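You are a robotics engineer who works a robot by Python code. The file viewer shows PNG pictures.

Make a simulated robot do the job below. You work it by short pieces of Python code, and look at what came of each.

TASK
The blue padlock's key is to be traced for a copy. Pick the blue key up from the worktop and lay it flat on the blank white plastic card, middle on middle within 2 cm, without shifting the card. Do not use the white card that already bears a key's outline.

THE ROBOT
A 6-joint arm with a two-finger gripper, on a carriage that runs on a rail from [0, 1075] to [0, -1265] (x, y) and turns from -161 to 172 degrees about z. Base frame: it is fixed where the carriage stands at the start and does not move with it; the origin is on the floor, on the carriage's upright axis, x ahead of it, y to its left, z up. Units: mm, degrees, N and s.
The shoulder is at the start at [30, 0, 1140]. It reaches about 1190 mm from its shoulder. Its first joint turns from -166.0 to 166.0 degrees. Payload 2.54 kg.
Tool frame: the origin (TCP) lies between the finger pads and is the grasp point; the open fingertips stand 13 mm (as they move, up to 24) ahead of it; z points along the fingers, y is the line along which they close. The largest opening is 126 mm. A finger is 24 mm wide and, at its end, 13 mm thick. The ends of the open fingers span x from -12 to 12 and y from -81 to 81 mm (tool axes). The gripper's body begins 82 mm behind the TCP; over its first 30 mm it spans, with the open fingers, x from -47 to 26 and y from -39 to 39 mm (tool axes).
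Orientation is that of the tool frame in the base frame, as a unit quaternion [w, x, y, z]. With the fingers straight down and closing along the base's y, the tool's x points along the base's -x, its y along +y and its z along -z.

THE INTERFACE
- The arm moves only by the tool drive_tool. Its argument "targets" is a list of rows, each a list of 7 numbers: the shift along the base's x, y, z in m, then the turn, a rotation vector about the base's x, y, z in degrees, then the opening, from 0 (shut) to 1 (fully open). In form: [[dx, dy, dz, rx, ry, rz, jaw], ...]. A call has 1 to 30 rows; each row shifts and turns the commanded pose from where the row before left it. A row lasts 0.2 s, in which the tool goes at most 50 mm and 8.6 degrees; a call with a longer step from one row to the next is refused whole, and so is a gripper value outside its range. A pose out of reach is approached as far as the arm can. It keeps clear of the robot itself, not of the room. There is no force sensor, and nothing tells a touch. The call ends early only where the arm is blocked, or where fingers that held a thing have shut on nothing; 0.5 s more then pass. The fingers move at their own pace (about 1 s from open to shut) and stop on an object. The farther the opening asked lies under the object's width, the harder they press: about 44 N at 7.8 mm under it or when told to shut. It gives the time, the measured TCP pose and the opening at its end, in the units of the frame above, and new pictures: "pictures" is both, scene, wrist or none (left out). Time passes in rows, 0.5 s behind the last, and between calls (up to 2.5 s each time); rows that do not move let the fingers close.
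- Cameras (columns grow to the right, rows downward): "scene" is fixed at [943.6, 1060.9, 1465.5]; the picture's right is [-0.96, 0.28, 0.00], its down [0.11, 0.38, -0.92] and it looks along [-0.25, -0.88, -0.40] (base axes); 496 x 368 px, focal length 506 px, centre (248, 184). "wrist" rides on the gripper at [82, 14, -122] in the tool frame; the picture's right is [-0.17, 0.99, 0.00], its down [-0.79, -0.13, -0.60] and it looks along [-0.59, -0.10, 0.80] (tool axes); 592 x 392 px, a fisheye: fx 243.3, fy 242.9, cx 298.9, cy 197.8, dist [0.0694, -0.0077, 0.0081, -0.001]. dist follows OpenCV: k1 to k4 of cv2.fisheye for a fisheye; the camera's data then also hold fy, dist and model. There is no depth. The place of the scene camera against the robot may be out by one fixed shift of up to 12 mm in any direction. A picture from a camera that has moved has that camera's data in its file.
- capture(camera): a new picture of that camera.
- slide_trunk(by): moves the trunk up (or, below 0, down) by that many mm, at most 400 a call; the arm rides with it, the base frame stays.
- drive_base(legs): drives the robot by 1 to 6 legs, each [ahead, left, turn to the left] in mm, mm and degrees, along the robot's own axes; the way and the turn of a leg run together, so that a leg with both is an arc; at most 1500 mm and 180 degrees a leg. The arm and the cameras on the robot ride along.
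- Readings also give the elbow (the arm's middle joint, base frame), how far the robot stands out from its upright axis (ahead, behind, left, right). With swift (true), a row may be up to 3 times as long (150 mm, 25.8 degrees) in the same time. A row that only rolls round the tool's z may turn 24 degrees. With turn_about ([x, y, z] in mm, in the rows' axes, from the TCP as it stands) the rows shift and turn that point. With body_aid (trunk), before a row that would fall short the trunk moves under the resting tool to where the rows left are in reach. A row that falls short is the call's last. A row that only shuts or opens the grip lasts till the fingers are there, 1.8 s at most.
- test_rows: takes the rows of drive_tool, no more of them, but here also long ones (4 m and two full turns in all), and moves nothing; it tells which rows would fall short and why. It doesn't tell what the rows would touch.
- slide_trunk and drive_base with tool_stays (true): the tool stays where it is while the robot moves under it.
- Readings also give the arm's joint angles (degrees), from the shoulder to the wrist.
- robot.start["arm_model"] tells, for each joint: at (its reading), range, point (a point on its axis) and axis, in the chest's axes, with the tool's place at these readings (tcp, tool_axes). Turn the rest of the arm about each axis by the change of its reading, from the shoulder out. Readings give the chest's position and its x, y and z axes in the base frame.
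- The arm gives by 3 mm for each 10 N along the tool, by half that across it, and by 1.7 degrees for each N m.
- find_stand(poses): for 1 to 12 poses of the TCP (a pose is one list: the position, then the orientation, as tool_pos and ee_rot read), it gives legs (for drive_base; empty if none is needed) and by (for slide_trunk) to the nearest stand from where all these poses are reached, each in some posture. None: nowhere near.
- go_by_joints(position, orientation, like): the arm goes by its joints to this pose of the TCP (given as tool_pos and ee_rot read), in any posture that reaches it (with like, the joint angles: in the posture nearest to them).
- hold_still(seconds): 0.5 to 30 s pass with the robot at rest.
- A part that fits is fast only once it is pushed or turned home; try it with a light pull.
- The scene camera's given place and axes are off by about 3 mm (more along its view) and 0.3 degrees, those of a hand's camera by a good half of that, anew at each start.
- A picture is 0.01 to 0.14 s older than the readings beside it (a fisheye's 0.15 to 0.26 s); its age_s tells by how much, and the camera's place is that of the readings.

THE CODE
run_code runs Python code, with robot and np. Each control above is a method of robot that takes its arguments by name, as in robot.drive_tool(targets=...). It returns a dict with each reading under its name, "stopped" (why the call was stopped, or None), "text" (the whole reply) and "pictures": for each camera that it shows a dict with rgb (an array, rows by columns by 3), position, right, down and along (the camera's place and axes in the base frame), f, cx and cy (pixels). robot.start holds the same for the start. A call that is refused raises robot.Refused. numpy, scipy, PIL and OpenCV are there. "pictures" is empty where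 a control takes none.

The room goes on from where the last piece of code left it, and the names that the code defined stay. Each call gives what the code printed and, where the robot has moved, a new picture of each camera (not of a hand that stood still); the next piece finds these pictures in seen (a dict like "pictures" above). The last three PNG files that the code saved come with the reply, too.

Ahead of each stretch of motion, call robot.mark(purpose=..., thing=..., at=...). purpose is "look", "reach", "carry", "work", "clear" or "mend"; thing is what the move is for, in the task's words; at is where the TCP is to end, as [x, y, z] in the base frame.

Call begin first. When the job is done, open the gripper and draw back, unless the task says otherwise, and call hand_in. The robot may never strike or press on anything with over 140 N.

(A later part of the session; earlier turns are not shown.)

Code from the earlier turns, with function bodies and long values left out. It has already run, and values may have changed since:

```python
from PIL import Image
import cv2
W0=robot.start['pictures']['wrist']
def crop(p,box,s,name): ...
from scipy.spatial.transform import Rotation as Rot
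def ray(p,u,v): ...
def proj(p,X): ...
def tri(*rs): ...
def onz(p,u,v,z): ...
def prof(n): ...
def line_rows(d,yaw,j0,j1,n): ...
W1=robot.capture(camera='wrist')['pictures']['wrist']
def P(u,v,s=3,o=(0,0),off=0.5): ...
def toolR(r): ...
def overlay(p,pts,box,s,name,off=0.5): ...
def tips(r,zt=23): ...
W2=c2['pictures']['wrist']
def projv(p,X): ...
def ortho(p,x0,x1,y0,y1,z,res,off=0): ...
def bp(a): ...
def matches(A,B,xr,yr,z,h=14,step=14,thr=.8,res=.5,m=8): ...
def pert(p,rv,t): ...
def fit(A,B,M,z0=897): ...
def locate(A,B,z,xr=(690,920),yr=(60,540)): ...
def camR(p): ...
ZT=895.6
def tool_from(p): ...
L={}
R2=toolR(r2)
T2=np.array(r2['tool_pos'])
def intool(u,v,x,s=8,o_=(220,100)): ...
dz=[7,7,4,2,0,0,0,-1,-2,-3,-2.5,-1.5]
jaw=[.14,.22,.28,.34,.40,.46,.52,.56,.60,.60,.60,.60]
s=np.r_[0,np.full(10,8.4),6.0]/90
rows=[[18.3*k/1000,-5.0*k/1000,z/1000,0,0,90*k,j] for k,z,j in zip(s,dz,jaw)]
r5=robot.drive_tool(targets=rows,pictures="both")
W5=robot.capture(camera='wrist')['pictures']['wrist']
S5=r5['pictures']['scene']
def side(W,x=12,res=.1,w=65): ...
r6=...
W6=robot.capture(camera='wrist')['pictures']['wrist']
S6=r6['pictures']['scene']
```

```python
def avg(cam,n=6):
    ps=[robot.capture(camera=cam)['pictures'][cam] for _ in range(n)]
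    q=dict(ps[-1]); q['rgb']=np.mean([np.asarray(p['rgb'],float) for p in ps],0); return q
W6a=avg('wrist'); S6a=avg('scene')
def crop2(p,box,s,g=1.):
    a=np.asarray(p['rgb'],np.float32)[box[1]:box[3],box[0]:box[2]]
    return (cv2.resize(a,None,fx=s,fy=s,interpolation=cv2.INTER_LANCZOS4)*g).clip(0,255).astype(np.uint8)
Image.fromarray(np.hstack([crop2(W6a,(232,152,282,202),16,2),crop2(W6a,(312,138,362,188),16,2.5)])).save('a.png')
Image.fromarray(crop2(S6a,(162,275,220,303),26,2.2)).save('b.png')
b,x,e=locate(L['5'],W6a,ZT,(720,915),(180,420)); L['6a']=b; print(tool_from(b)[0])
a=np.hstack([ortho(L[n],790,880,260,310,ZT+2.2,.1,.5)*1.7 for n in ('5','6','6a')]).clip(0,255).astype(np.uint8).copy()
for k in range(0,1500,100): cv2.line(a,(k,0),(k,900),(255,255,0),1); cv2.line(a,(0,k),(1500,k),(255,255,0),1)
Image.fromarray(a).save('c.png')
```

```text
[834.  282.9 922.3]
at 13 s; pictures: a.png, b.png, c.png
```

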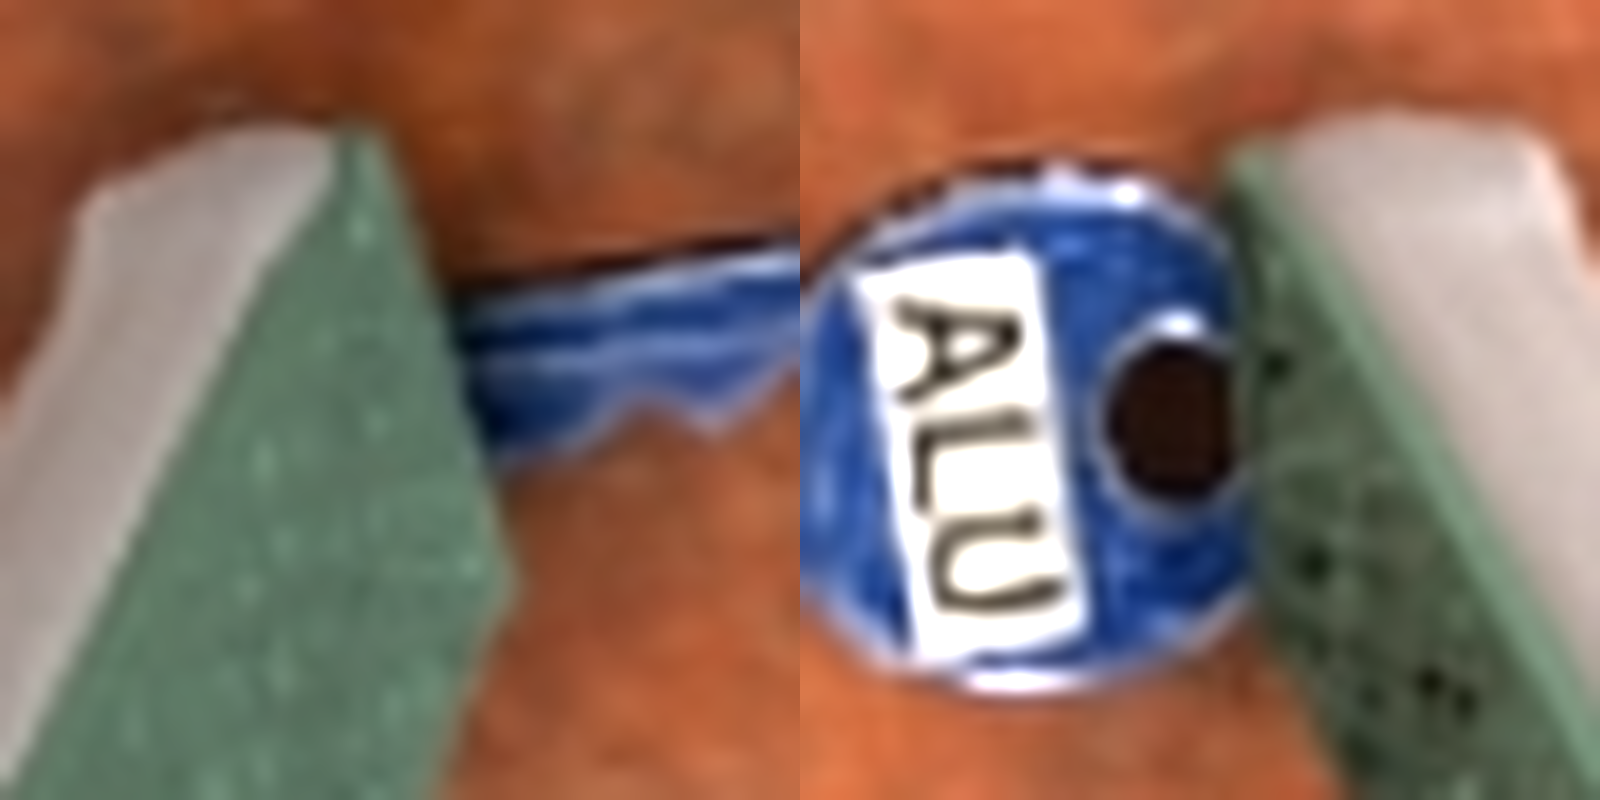

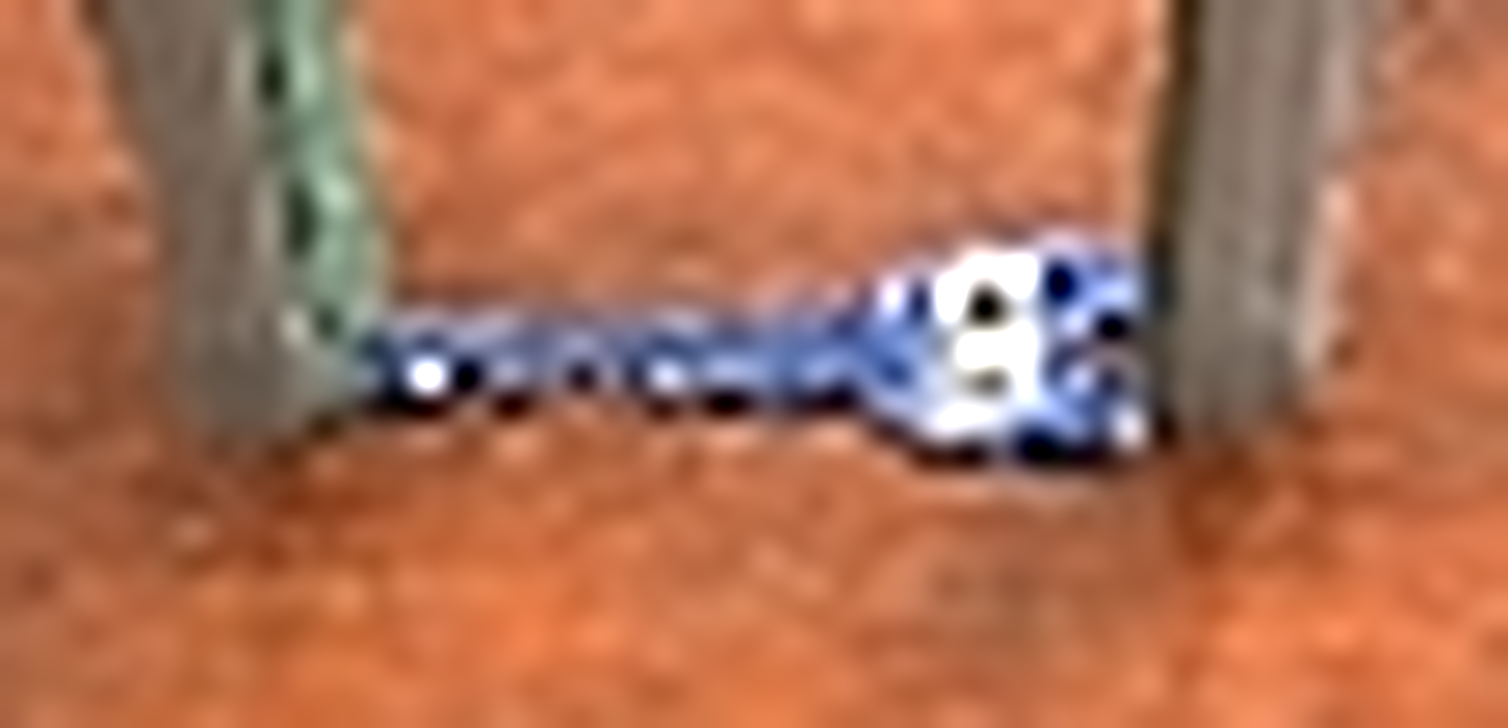

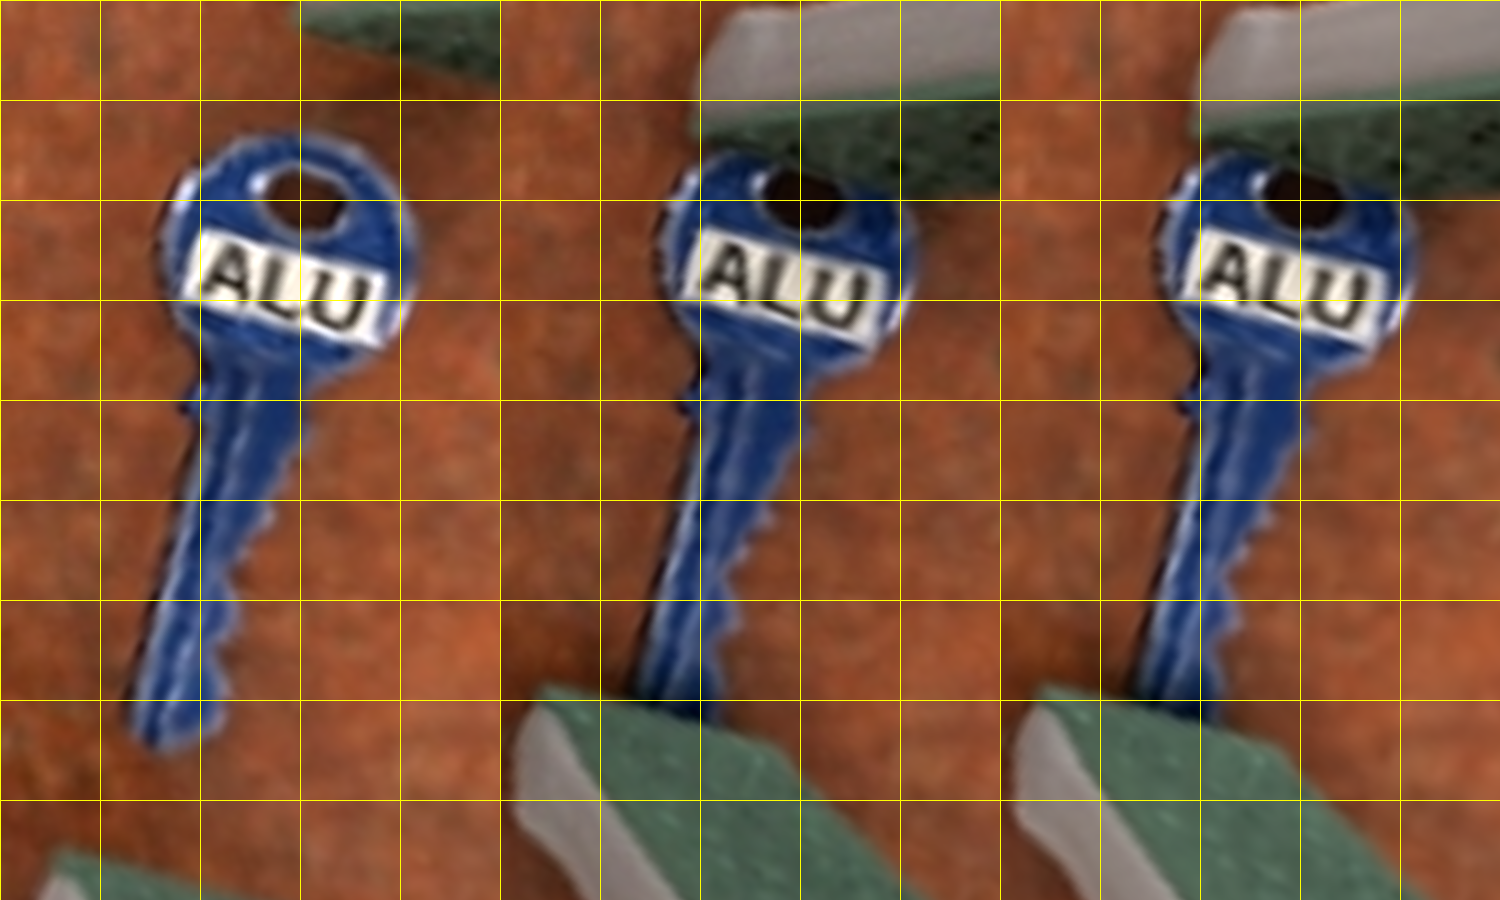

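```python
robot.mark(purpose="reach",thing="blue key",at=[834,283,922])
r7=robot.drive_tool(targets=[[0,0,-.001,0,0,0,.395],[0,0,0,0,0,0,.395]],pictures="both"); print(r7['text'])
W7=avg('wrist',3); S7=avg('scene',3)
with np.printoptions(precision=2):
    b,x,e=locate(L['5'],W7,ZT,(720,915),(180,420)); L['7']=b; T,R=tool_from(b); print(x,round(e,3),'tcp',T,R[:,2]*57.3)
a=np.hstack([ortho(L[n],790,880,260,310,ZT+2.2,.1,.5)*1.7 for n in ('5','6a','7')]).clip(0,255).astype(np.uint8).copy()
for k in range(0,1500,100): cv2.line(a,(k,0),(k,900),(255,255,0),1); cv2.line(a,(0,k),(1500,k),(255,255,0),1)
Image.fromarray(a).save('a.png'); Image.fromarray(crop2(S7,(162,275,220,303),26,2.2)).save('b.png'); Image.fromarray(np.vstack([side(W6a),side(W7)])).save('c.png')
```

```text
time: 13.9
tool_pos: [832.0, 283.1, 925.0]
ee_rot: [0.001, -0.609, 0.793, -0.001]
finger_gap: 48.4
joint angles: [-19.4, 60.6, 0.0, 118.9, -0.1, 89.9, -55.6]
elbow: [398.0, 130.4, 1359.3]
joints allow a turn about the tool's z of: [220.0, -110.0]
trunk travel left (down, up): [-360.0, 130.0]
robot x, y, heading: [0.4, 0.6, -0.1]
stands out: [884.0, 238.0, 1305.0, 1495.0]
chest position: [-0.2, -0.3, 1141.1]
chest axes: [[1.0, 0.0, 0.0006], [0.0, 1.0, 0.0003], [-0.0006, -0.0003, 1.0]]
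[ 0.09  0.02 -0.12  1.2   0.3  -2.39] 0.065 tcp [834.06 283.04 922.7 ] [  0.03   0.18 -57.3 ]
at 14 s; pictures: scene, wrist, a.png, b.png, c.png
```

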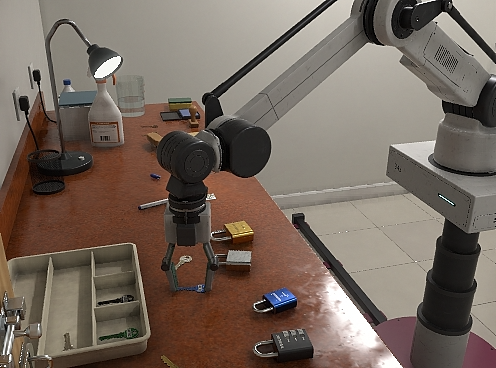

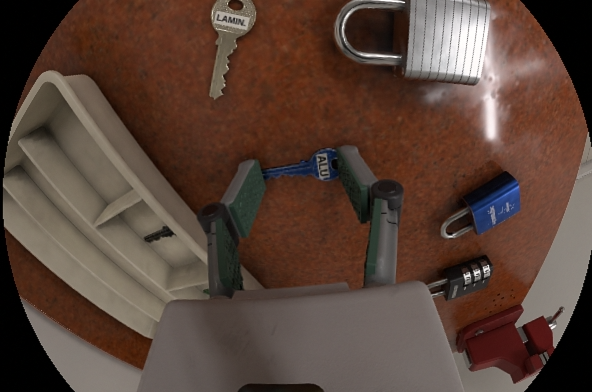

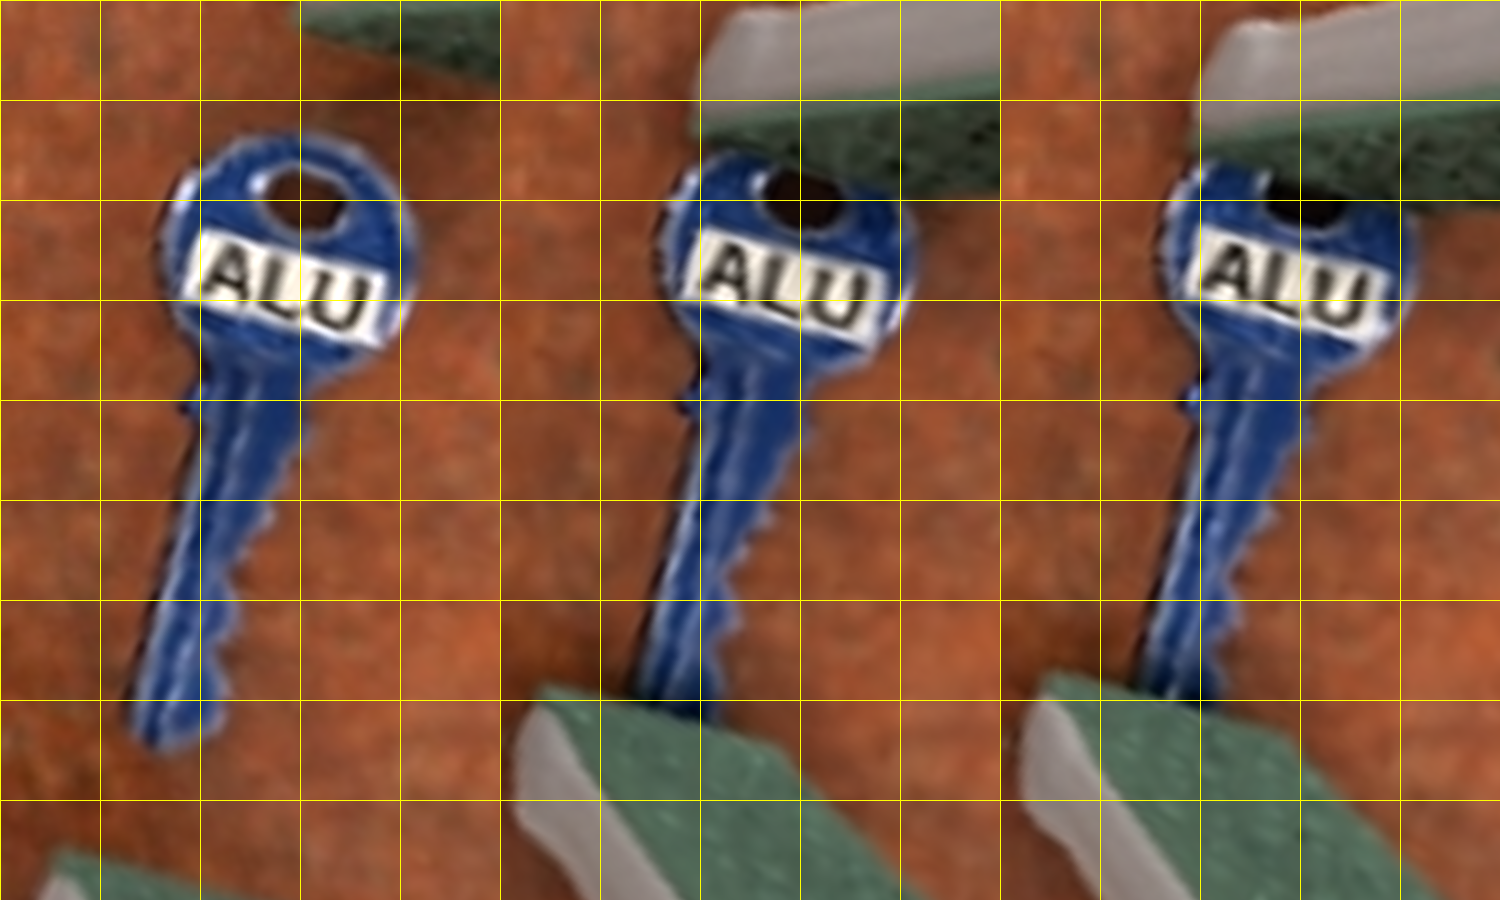

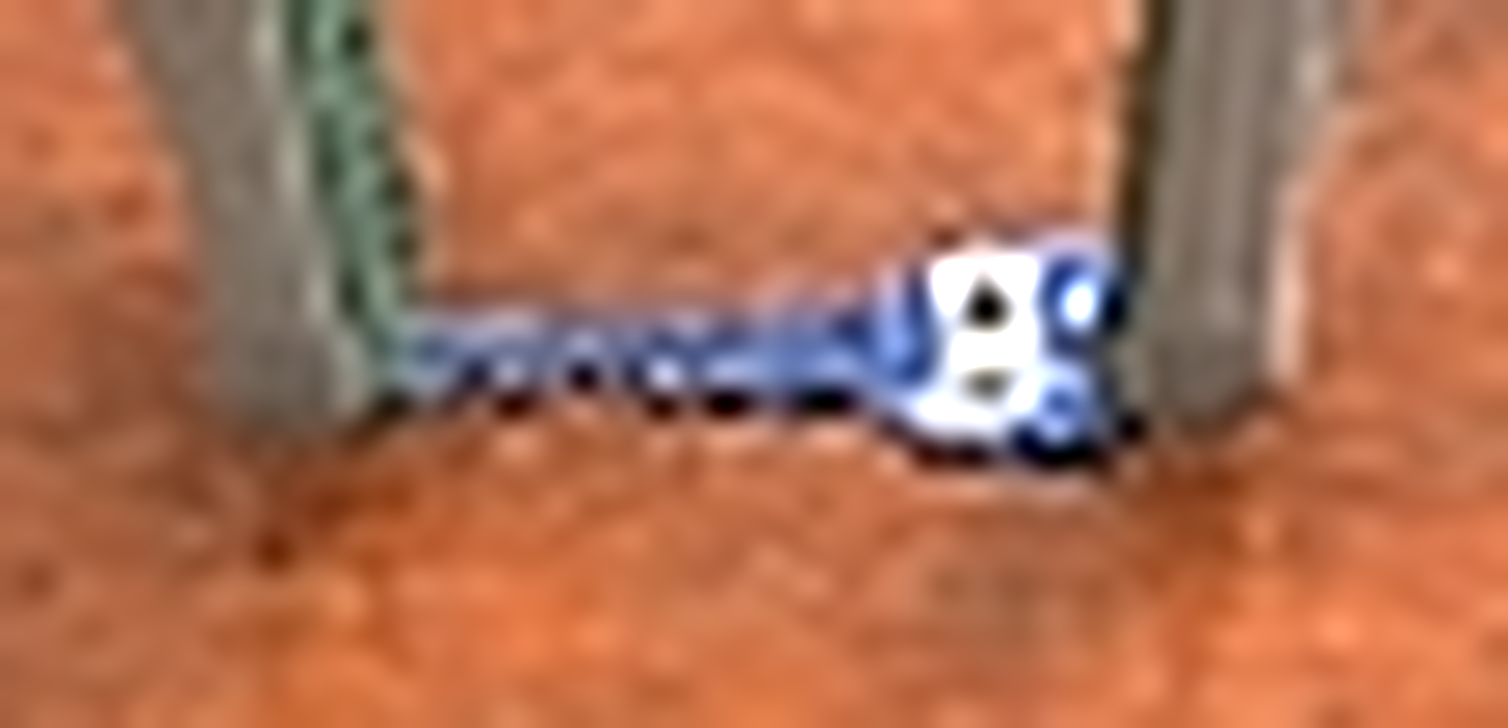

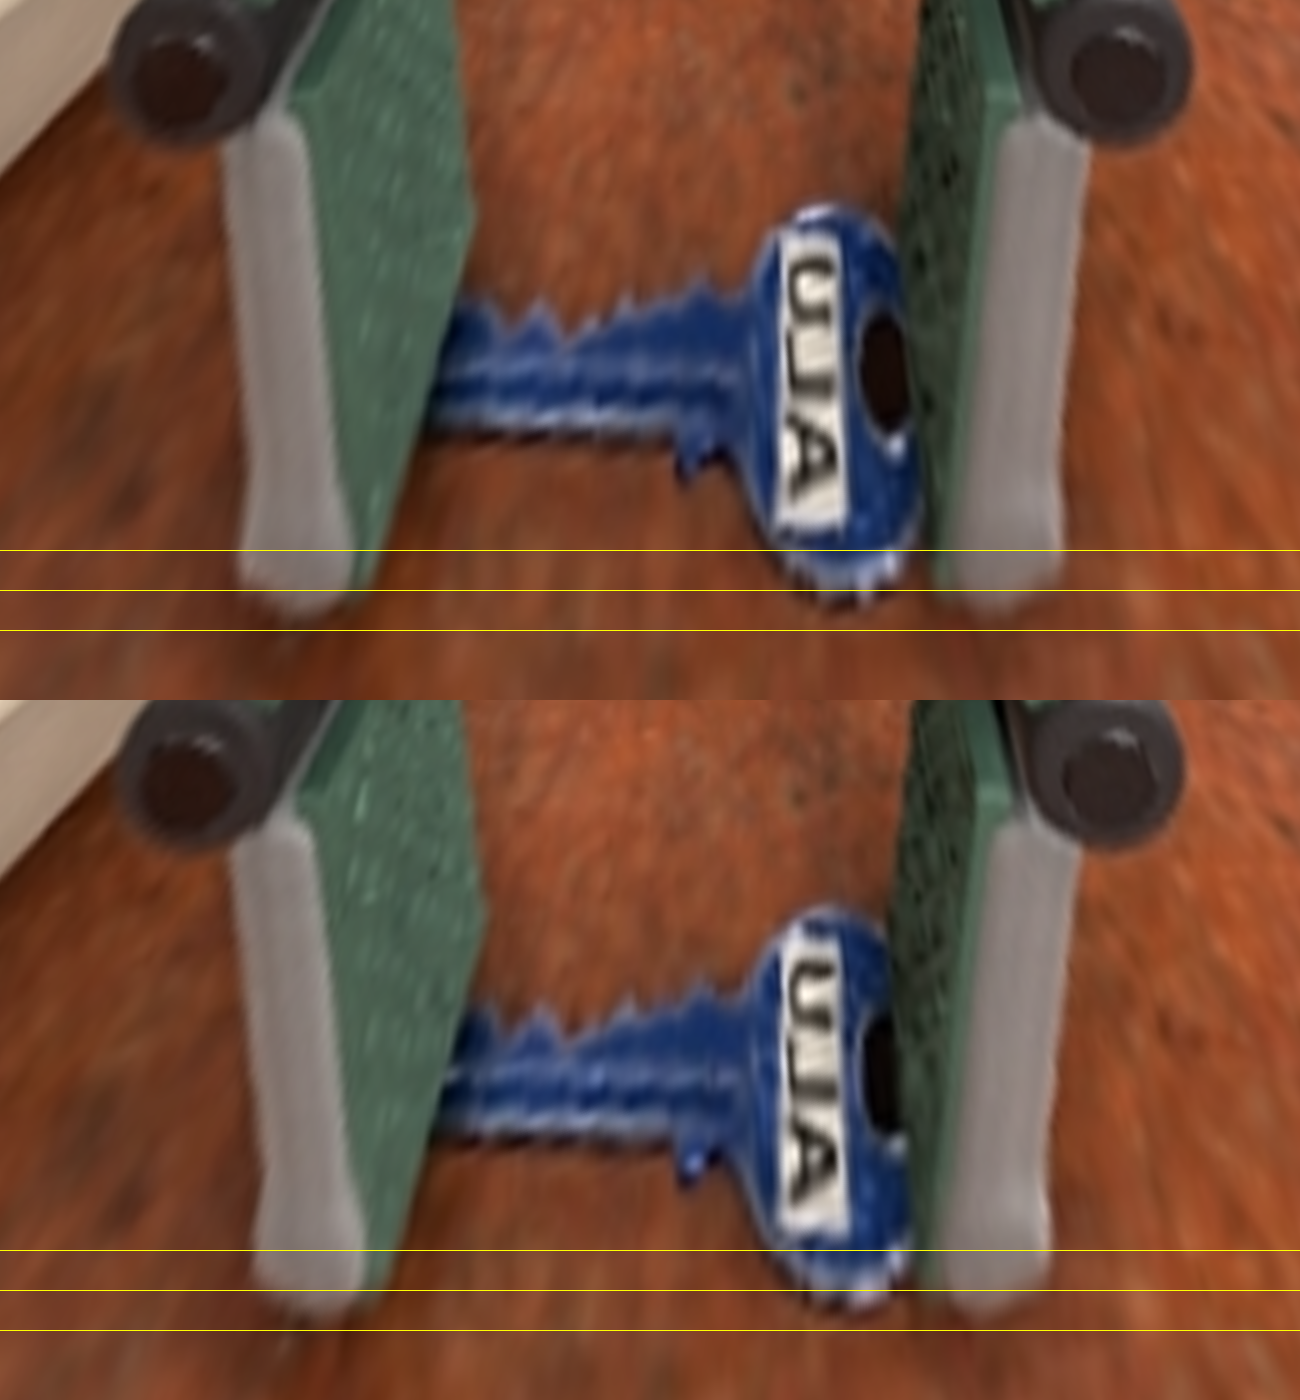

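```python
robot.mark(purpose="carry",thing="blue key",at=[834,283,945])
r8=robot.drive_tool(targets=[[0,0,z/1000,0,0,0,.395] for z in (3,5,8,8)],pictures="both"); print(r8['text'])
W8=avg('wrist',3); S8=avg('scene',3)
with np.printoptions(precision=2):
    b,x,e=locate(L['5'],W8,ZT,(720,915),(180,420)); L['8']=b; T,R=tool_from(b); print(x,round(e,3),'tcp',T,R[:,2]*57.3)
Image.fromarray(np.vstack([crop2(W7,(215,125,385,205),8,1.5),crop2(W8,(215,125,385,205),8,1.5)])).save('a.png'); Image.fromarray(crop2(S8,(162,260,220,303),24,2)).save('b.png')
```

```text
time: 15.1
tool_pos: [832.7, 282.9, 944.6]
ee_rot: [0.0, -0.609, 0.793, 0.0]
finger_gap: 47.3
joint angles: [-19.4, 59.1, 0.0, 117.2, 0.0, 90.0, -55.6]
elbow: [393.0, 129.9, 1367.5]
joints allow a turn about the tool's z of: [220.0, -110.0]
trunk travel left (down, up): [-360.0, 130.0]
robot x, y, heading: [0.4, 0.6, -0.1]
stands out: [884.0, 238.0, 1305.0, 1495.0]
chest position: [0.2, 0.7, 1140.1]
chest axes: [[1.0, 0.0, 0.0], [0.0, 1.0, 0.0], [0.0, 0.0, 1.0]]
[ 0.12 -0.15 -0.04  1.11 -0.52 -4.82] 0.067 tcp [834.74 283.18 940.01] [  0.01   0.21 -57.3 ]
at 15 s; pictures: scene, wrist, a.png, b.png
```

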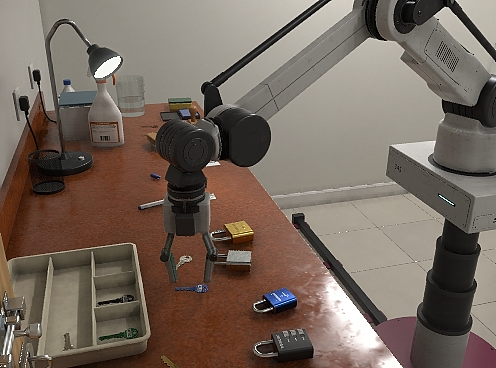

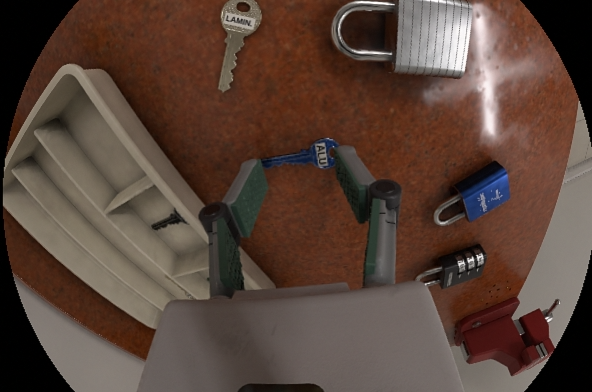

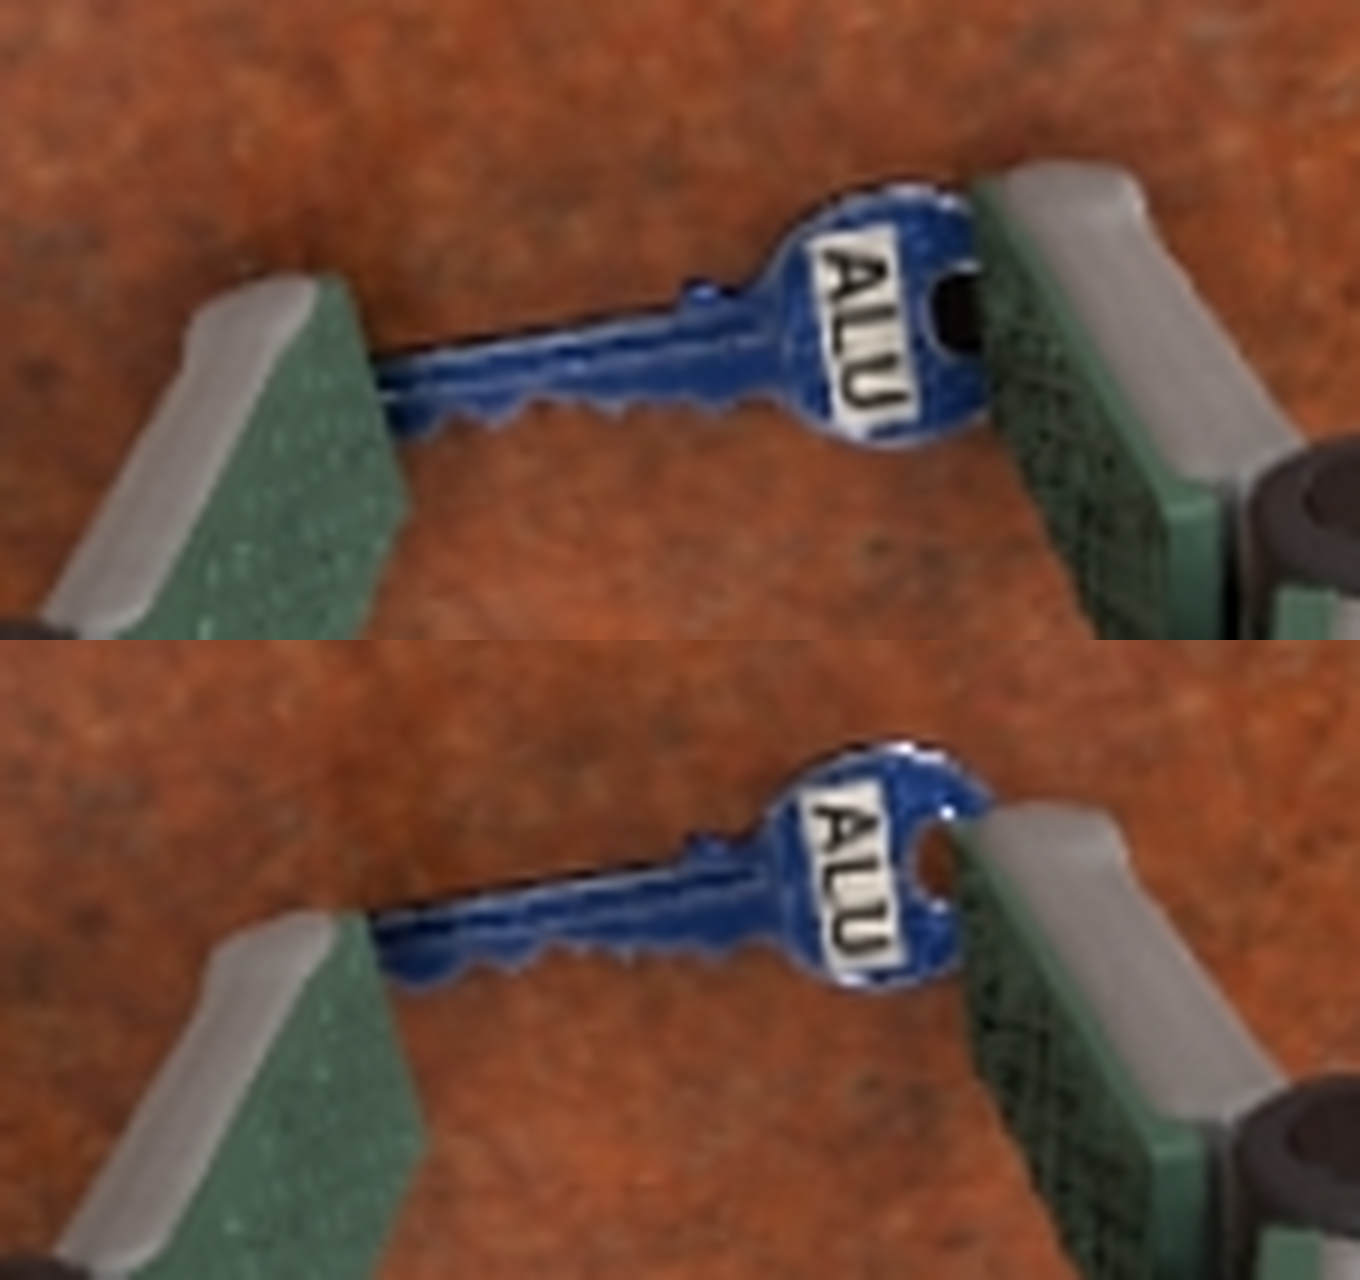

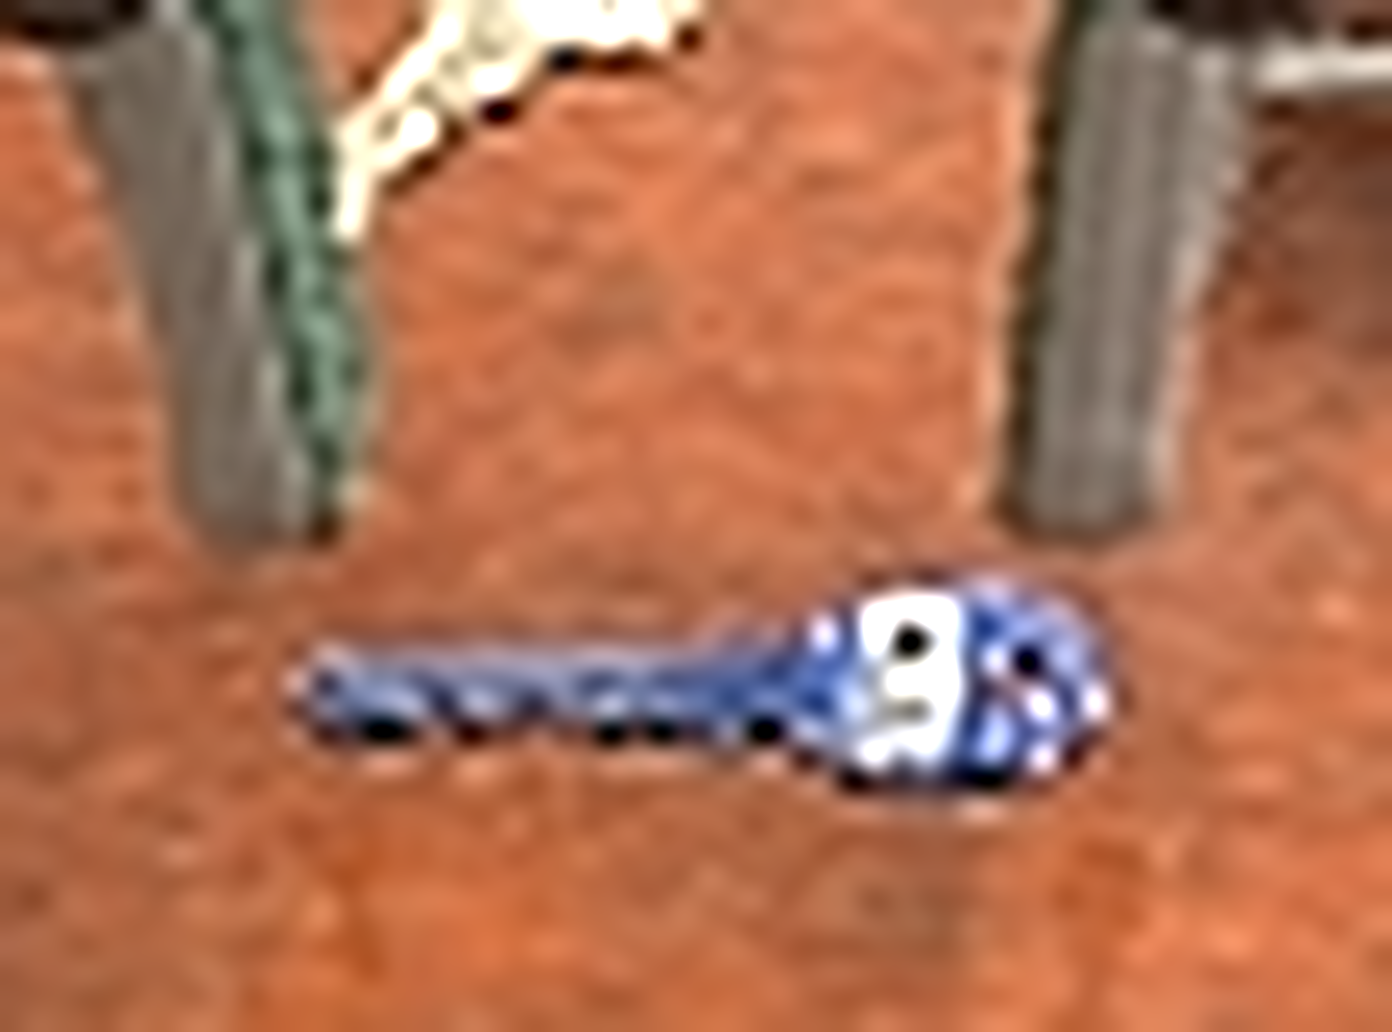

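```python
crop(W1,(470,130,592,330),6,'a.png'); crop(W2,(470,170,592,370),6,'b.png'); crop(S8,(0,220,160,368),7,'c.png')
print('wood top corner',tri(ray(L['1'],507.7,195.7),ray(L['2'],527,235),ray(L['3'],535,251)))
print('wood foot',onz(L['1'],499,241,ZT),onz(L['1'],504,203,ZT))
print('vise',tri(ray(L['1'],570,266),ray(W0,565,306)),'knob',tri(ray(L['1'],575,205),ray(W0,566,285)))
def quat(R):
    q=Rot.from_matrix(R).as_quat(); return [q[3],q[0],q[1],q[2]]
def Rl(yaw,pitch):
    # yaw: heading of the key's long axis
    Rd=Rot.from_euler('z',yaw+90,degrees=True).as_matrix()@np.diag([-1,1,-1.])
    a=np.array([np.cos(np.radians(yaw)),np.sin(np.radians(yaw)),0])
    return Rot.from_rotvec(-np.radians(pitch)*a).as_matrix()@Rd
C=np.array([-12,0,22.5])
poses=[]
for p,y in(((834,283,900),-16),((834,283,970),-16),((668,-331,900),4),((668,-331,970),4)):
    R=Rl(y,60); T=np.array(p)-R@C; poses.append([*T,*quat(R)]); print(T,'wrist',T-236*R[:,2],'body',T+R@[-47,-39,-82],T+R@[-30,-39,-150])
print(robot.find_stand(poses=poses)['text'])
```

```text
wood top corner (array([1009.4,  511.8,  917.5]), [10.511404018102127, 2.9564373069154573, 7.5585497786483415])
wood foot [1154.4  542.4  895.6] [1048.   536.9  895.6]
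vise (array([1029.2,  543.4, 1045.6]), [2.5428065367546244, 2.542806536754829]) knob (array([1047.9,  640.9,  960.1]), [1.7732695625908141, 1.7732695625911326])
[837.7 296.  921.6] wrist [ 894.1  492.4 1039.6] body [901.3 376.1 921.9] [915.1 424.5 970.7]
[837.7 296.  991.6] wrist [ 894.1  492.4 1109.6] body [901.3 376.1 991.9] [ 915.1  424.5 1040.7]
[ 667.1 -317.5  921.6] wrist [ 652.8 -113.7 1039.6] body [ 699.4 -220.5  921.9] [ 695.9 -170.3  970.7]
[ 667.1 -317.5  991.6] wrist [ 652.8 -113.7 1109.6] body [ 699.4 -220.5  991.9] [ 695.9 -170.3 1040.7]
legs: [[-0.1, 300.3, 0.0]]
by: 0.0
at 15 s; pictures: scene, wrist, a.png, b.png, c.png
```

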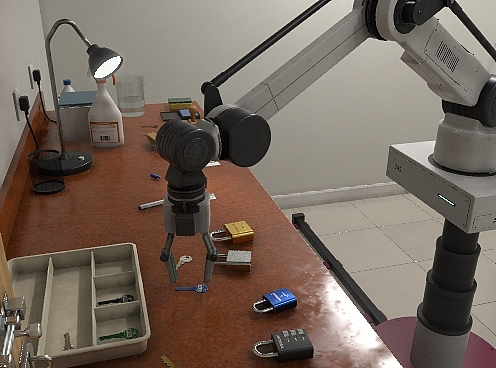

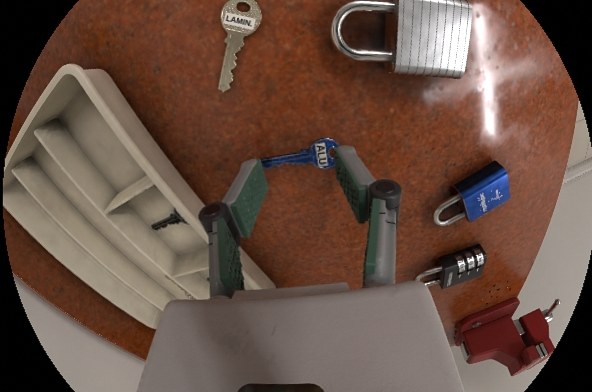

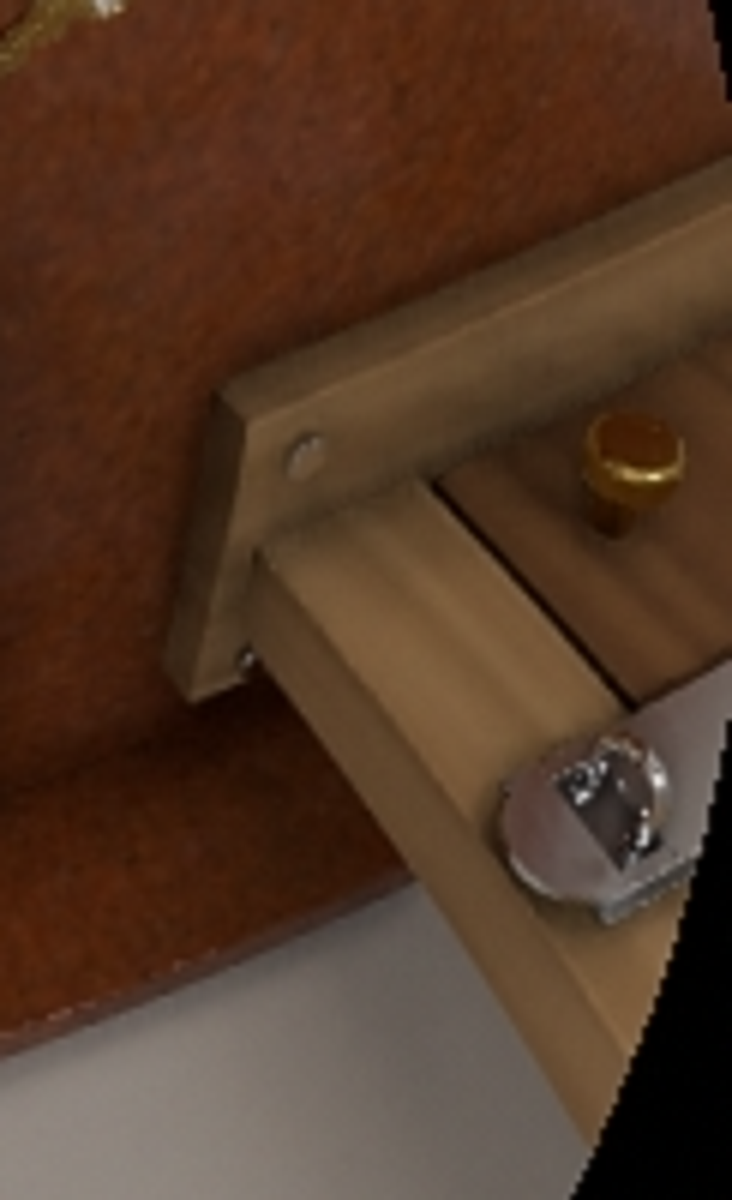

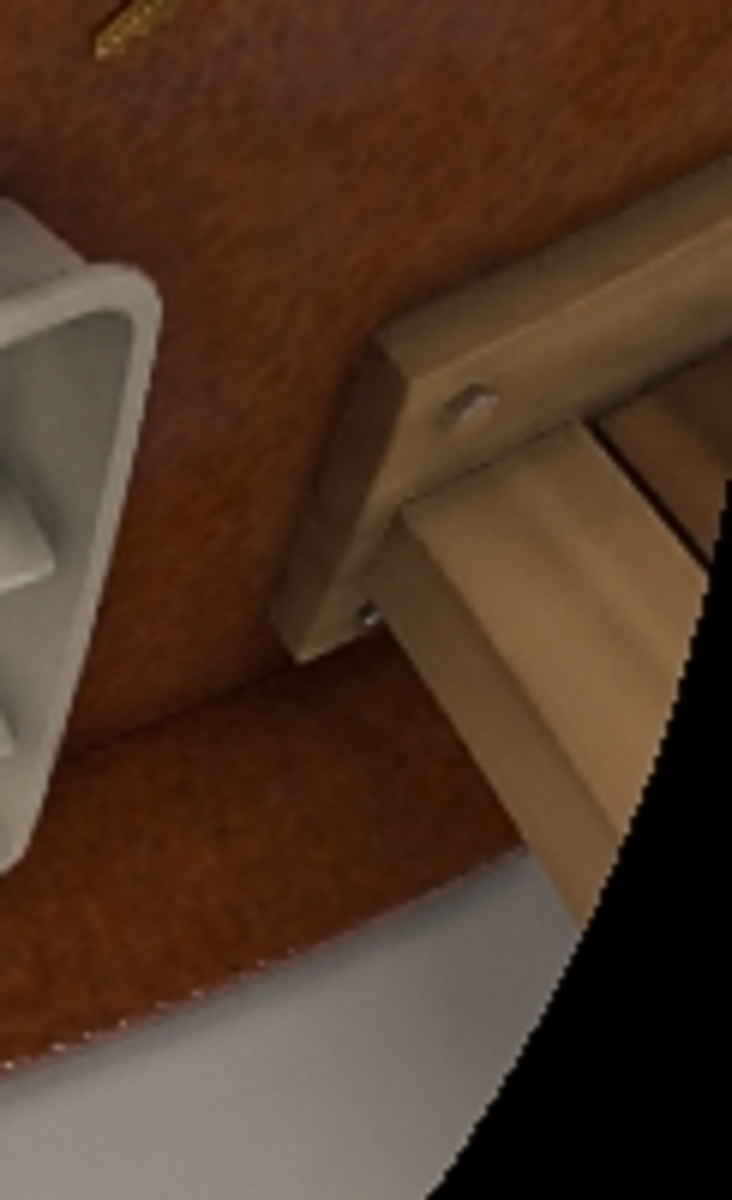

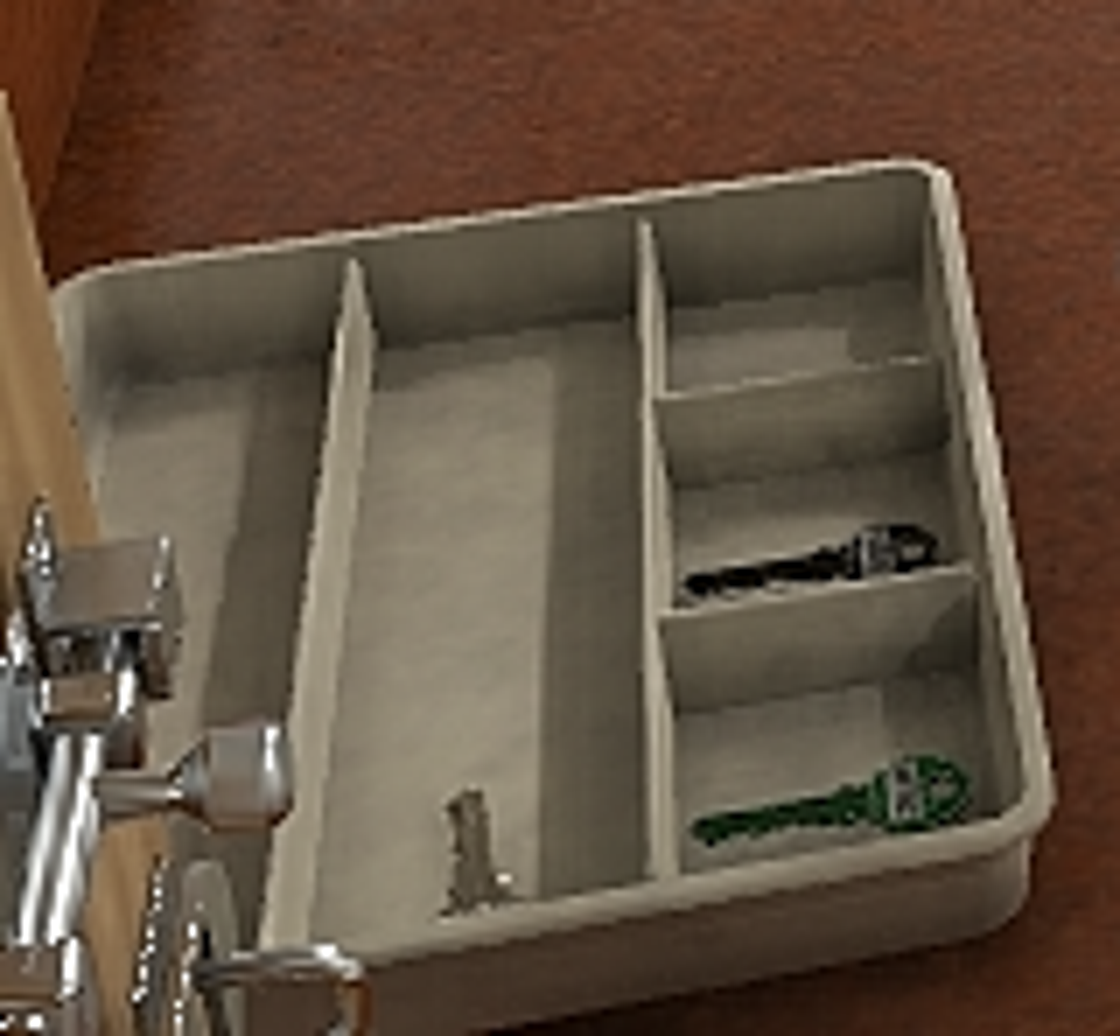

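```python
robot.mark(purpose="mend",thing="blue key",at=r8['tool_pos'])
r9=robot.drive_base(legs=[[0,300,0]],tool_stays=True); print(r9['text'])
W9=avg('wrist',3)
with np.printoptions(precision=2):
    b,x,e=locate(L['5'],W9,ZT,(720,915),(180,420)); L['9']=b; T,R=tool_from(b); print(x,round(e,3),'tcp',T,R[:,2]*57.3,'yaw',np.degrees(np.arctan2(-R[1,1],-R[0,1])))
a=np.hstack([ortho(L[n],790,880,260,310,ZT+2.2,.1,.5)*1.7 for n in ('5','8','9')]).clip(0,255).astype(np.uint8).copy()
for k in range(0,1500,100): cv2.line(a,(k,0),(k,900),(255,255,0),1); cv2.line(a,(0,k),(1500,k),(255,255,0),1)
Image.fromarray(a).save('a.png')
Rn=toolR(r9); Rt=Rl(-16,64); rv=Rot.from_matrix(Rt@Rn.T).as_rotvec(degrees=True)
d=np.array([834.3,283,ZT+14])-Rt@C-T
print(rv,d,robot.test_rows(targets=[[*(d/1000),*rv,.6],[0,0,-.015,0,0,0,.6]])['text'])
```

```text
time: 21.9
tool_pos: [832.8, 278.5, 944.7]
ee_rot: [0.0, -0.608, 0.794, -0.001]
finger_gap: 47.3
joint angles: [1.2, 53.2, 0.0, 123.3, 0.0, 90.0, -76.2]
elbow: [387.1, 288.9, 1406.8]
trunk travel left (down, up): [-360.0, 130.0]
robot x, y, heading: [-1.8, 296.4, -0.1]
stands out: [884.0, 237.0, 1007.0, 1794.0]
chest position: [-1.5, 298.7, 1139.9]
chest axes: [[1.0, -0.0039, 0.0001], [0.0039, 1.0, 0.0001], [-0.0001, -0.0001, 1.0]]
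[ 0.1  -0.03 -0.06  1.73 -0.41 -1.91] 0.059 tcp [834.46 278.2  942.54] [  0.02   0.23 -57.3 ] yaw -15.187586012474132
[-61.6  17.2  -0.8] [  4.   19.2 -12.3] every row is in reach
at 22 s; pictures: scene, wrist, a.png
```

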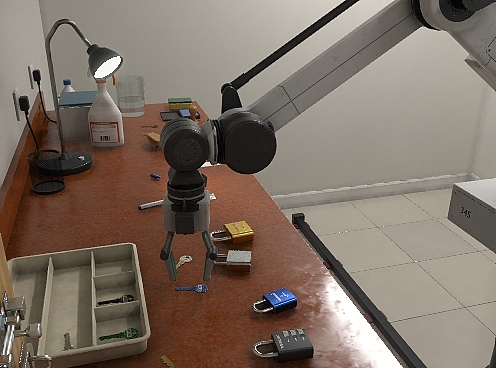

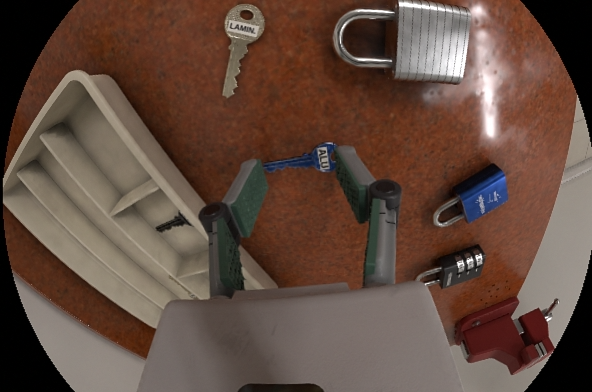

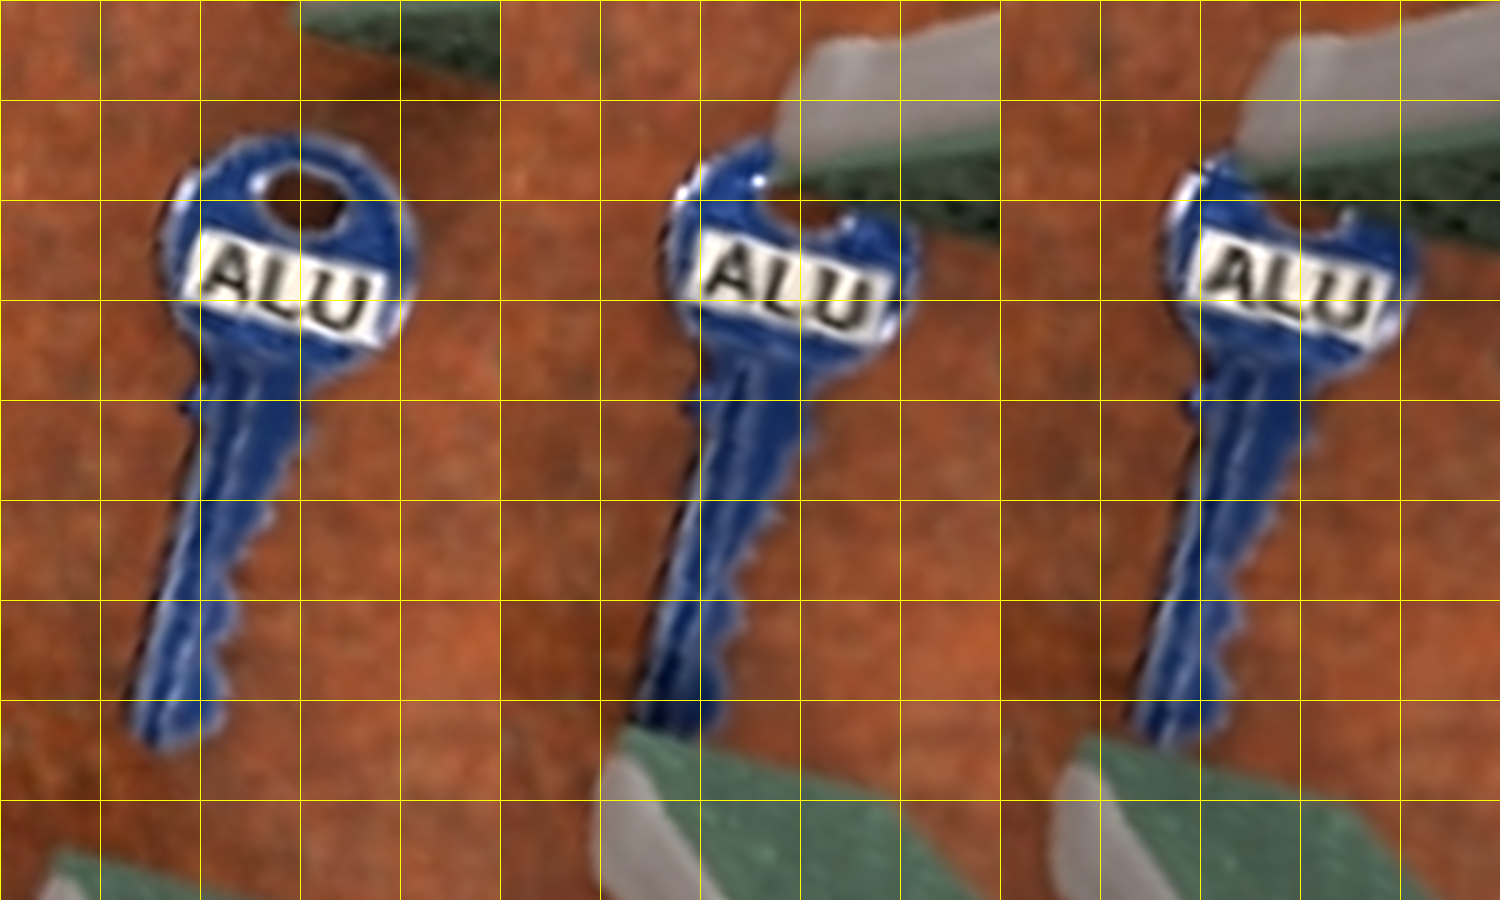

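```python
def arc_rows(T0,R0,c1,R1,j0,j1,n,zbump=0,C=C):
    s=np.r_[0,prof(n)]; rv=Rot.from_matrix(R1@R0.T).as_rotvec(); c0=T0+R0@C
    Ts=[c0+(c1-c0)*k+np.array([0,0,zbump*np.sin(np.pi*k)])-Rot.from_rotvec(rv*k).as_matrix()@R0@C for k in s]
    return [[*((Ts[i+1]-Ts[i])/1000).tolist(),*np.degrees(rv*(s[i+1]-s[i])).tolist(),float(j0+(j1-j0)*s[i+1])] for i in range(n)],Ts[-1]
T9,R9=tool_from(L['9'])
rows,Tend=arc_rows(T9,Rl(-15,0),np.array([834.4,283.8,911.5]),Rl(-15,64),.395,.58,11)
print(max(np.linalg.norm(r[3:6]) for r in rows),Tend)
robot.mark(purpose="mend",thing="blue key",at=Tend.tolist())
r10=robot.drive_tool(targets=rows,pictures="both"); print(r10['text'])
W10=avg('wrist',3); S10=avg('scene',2)
crop(W10,(190,110,420,290),7,'a.png'); crop(S10,(80,170,380,368),5,'b.png')
```

```text
7.068224934219234 [838.3 298.3 932.1]
time: 24.7
tool_pos: [836.2, 297.8, 935.0]
ee_rot: [-0.418, -0.516, 0.674, -0.325]
finger_gap: 70.6
joint angles: [-13.6, 75.2, 0.0, 121.5, -60.9, 115.0, -76.3]
elbow: [451.5, 397.3, 1255.6]
joints allow a turn about the tool's z of: [240.0, -90.0]
trunk travel left (down, up): [-360.0, 130.0]
robot x, y, heading: [-1.8, 296.4, -0.1]
stands out: [939.0, 238.0, 1007.0, 1794.0]
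chest position: [-1.5, 298.8, 1139.9]
chest axes: [[1.0, -0.0039, 0.0], [0.0039, 1.0, 0.0], [0.0, 0.0, 1.0]]
at 25 s; pictures: scene, wrist, a.png, b.png
```

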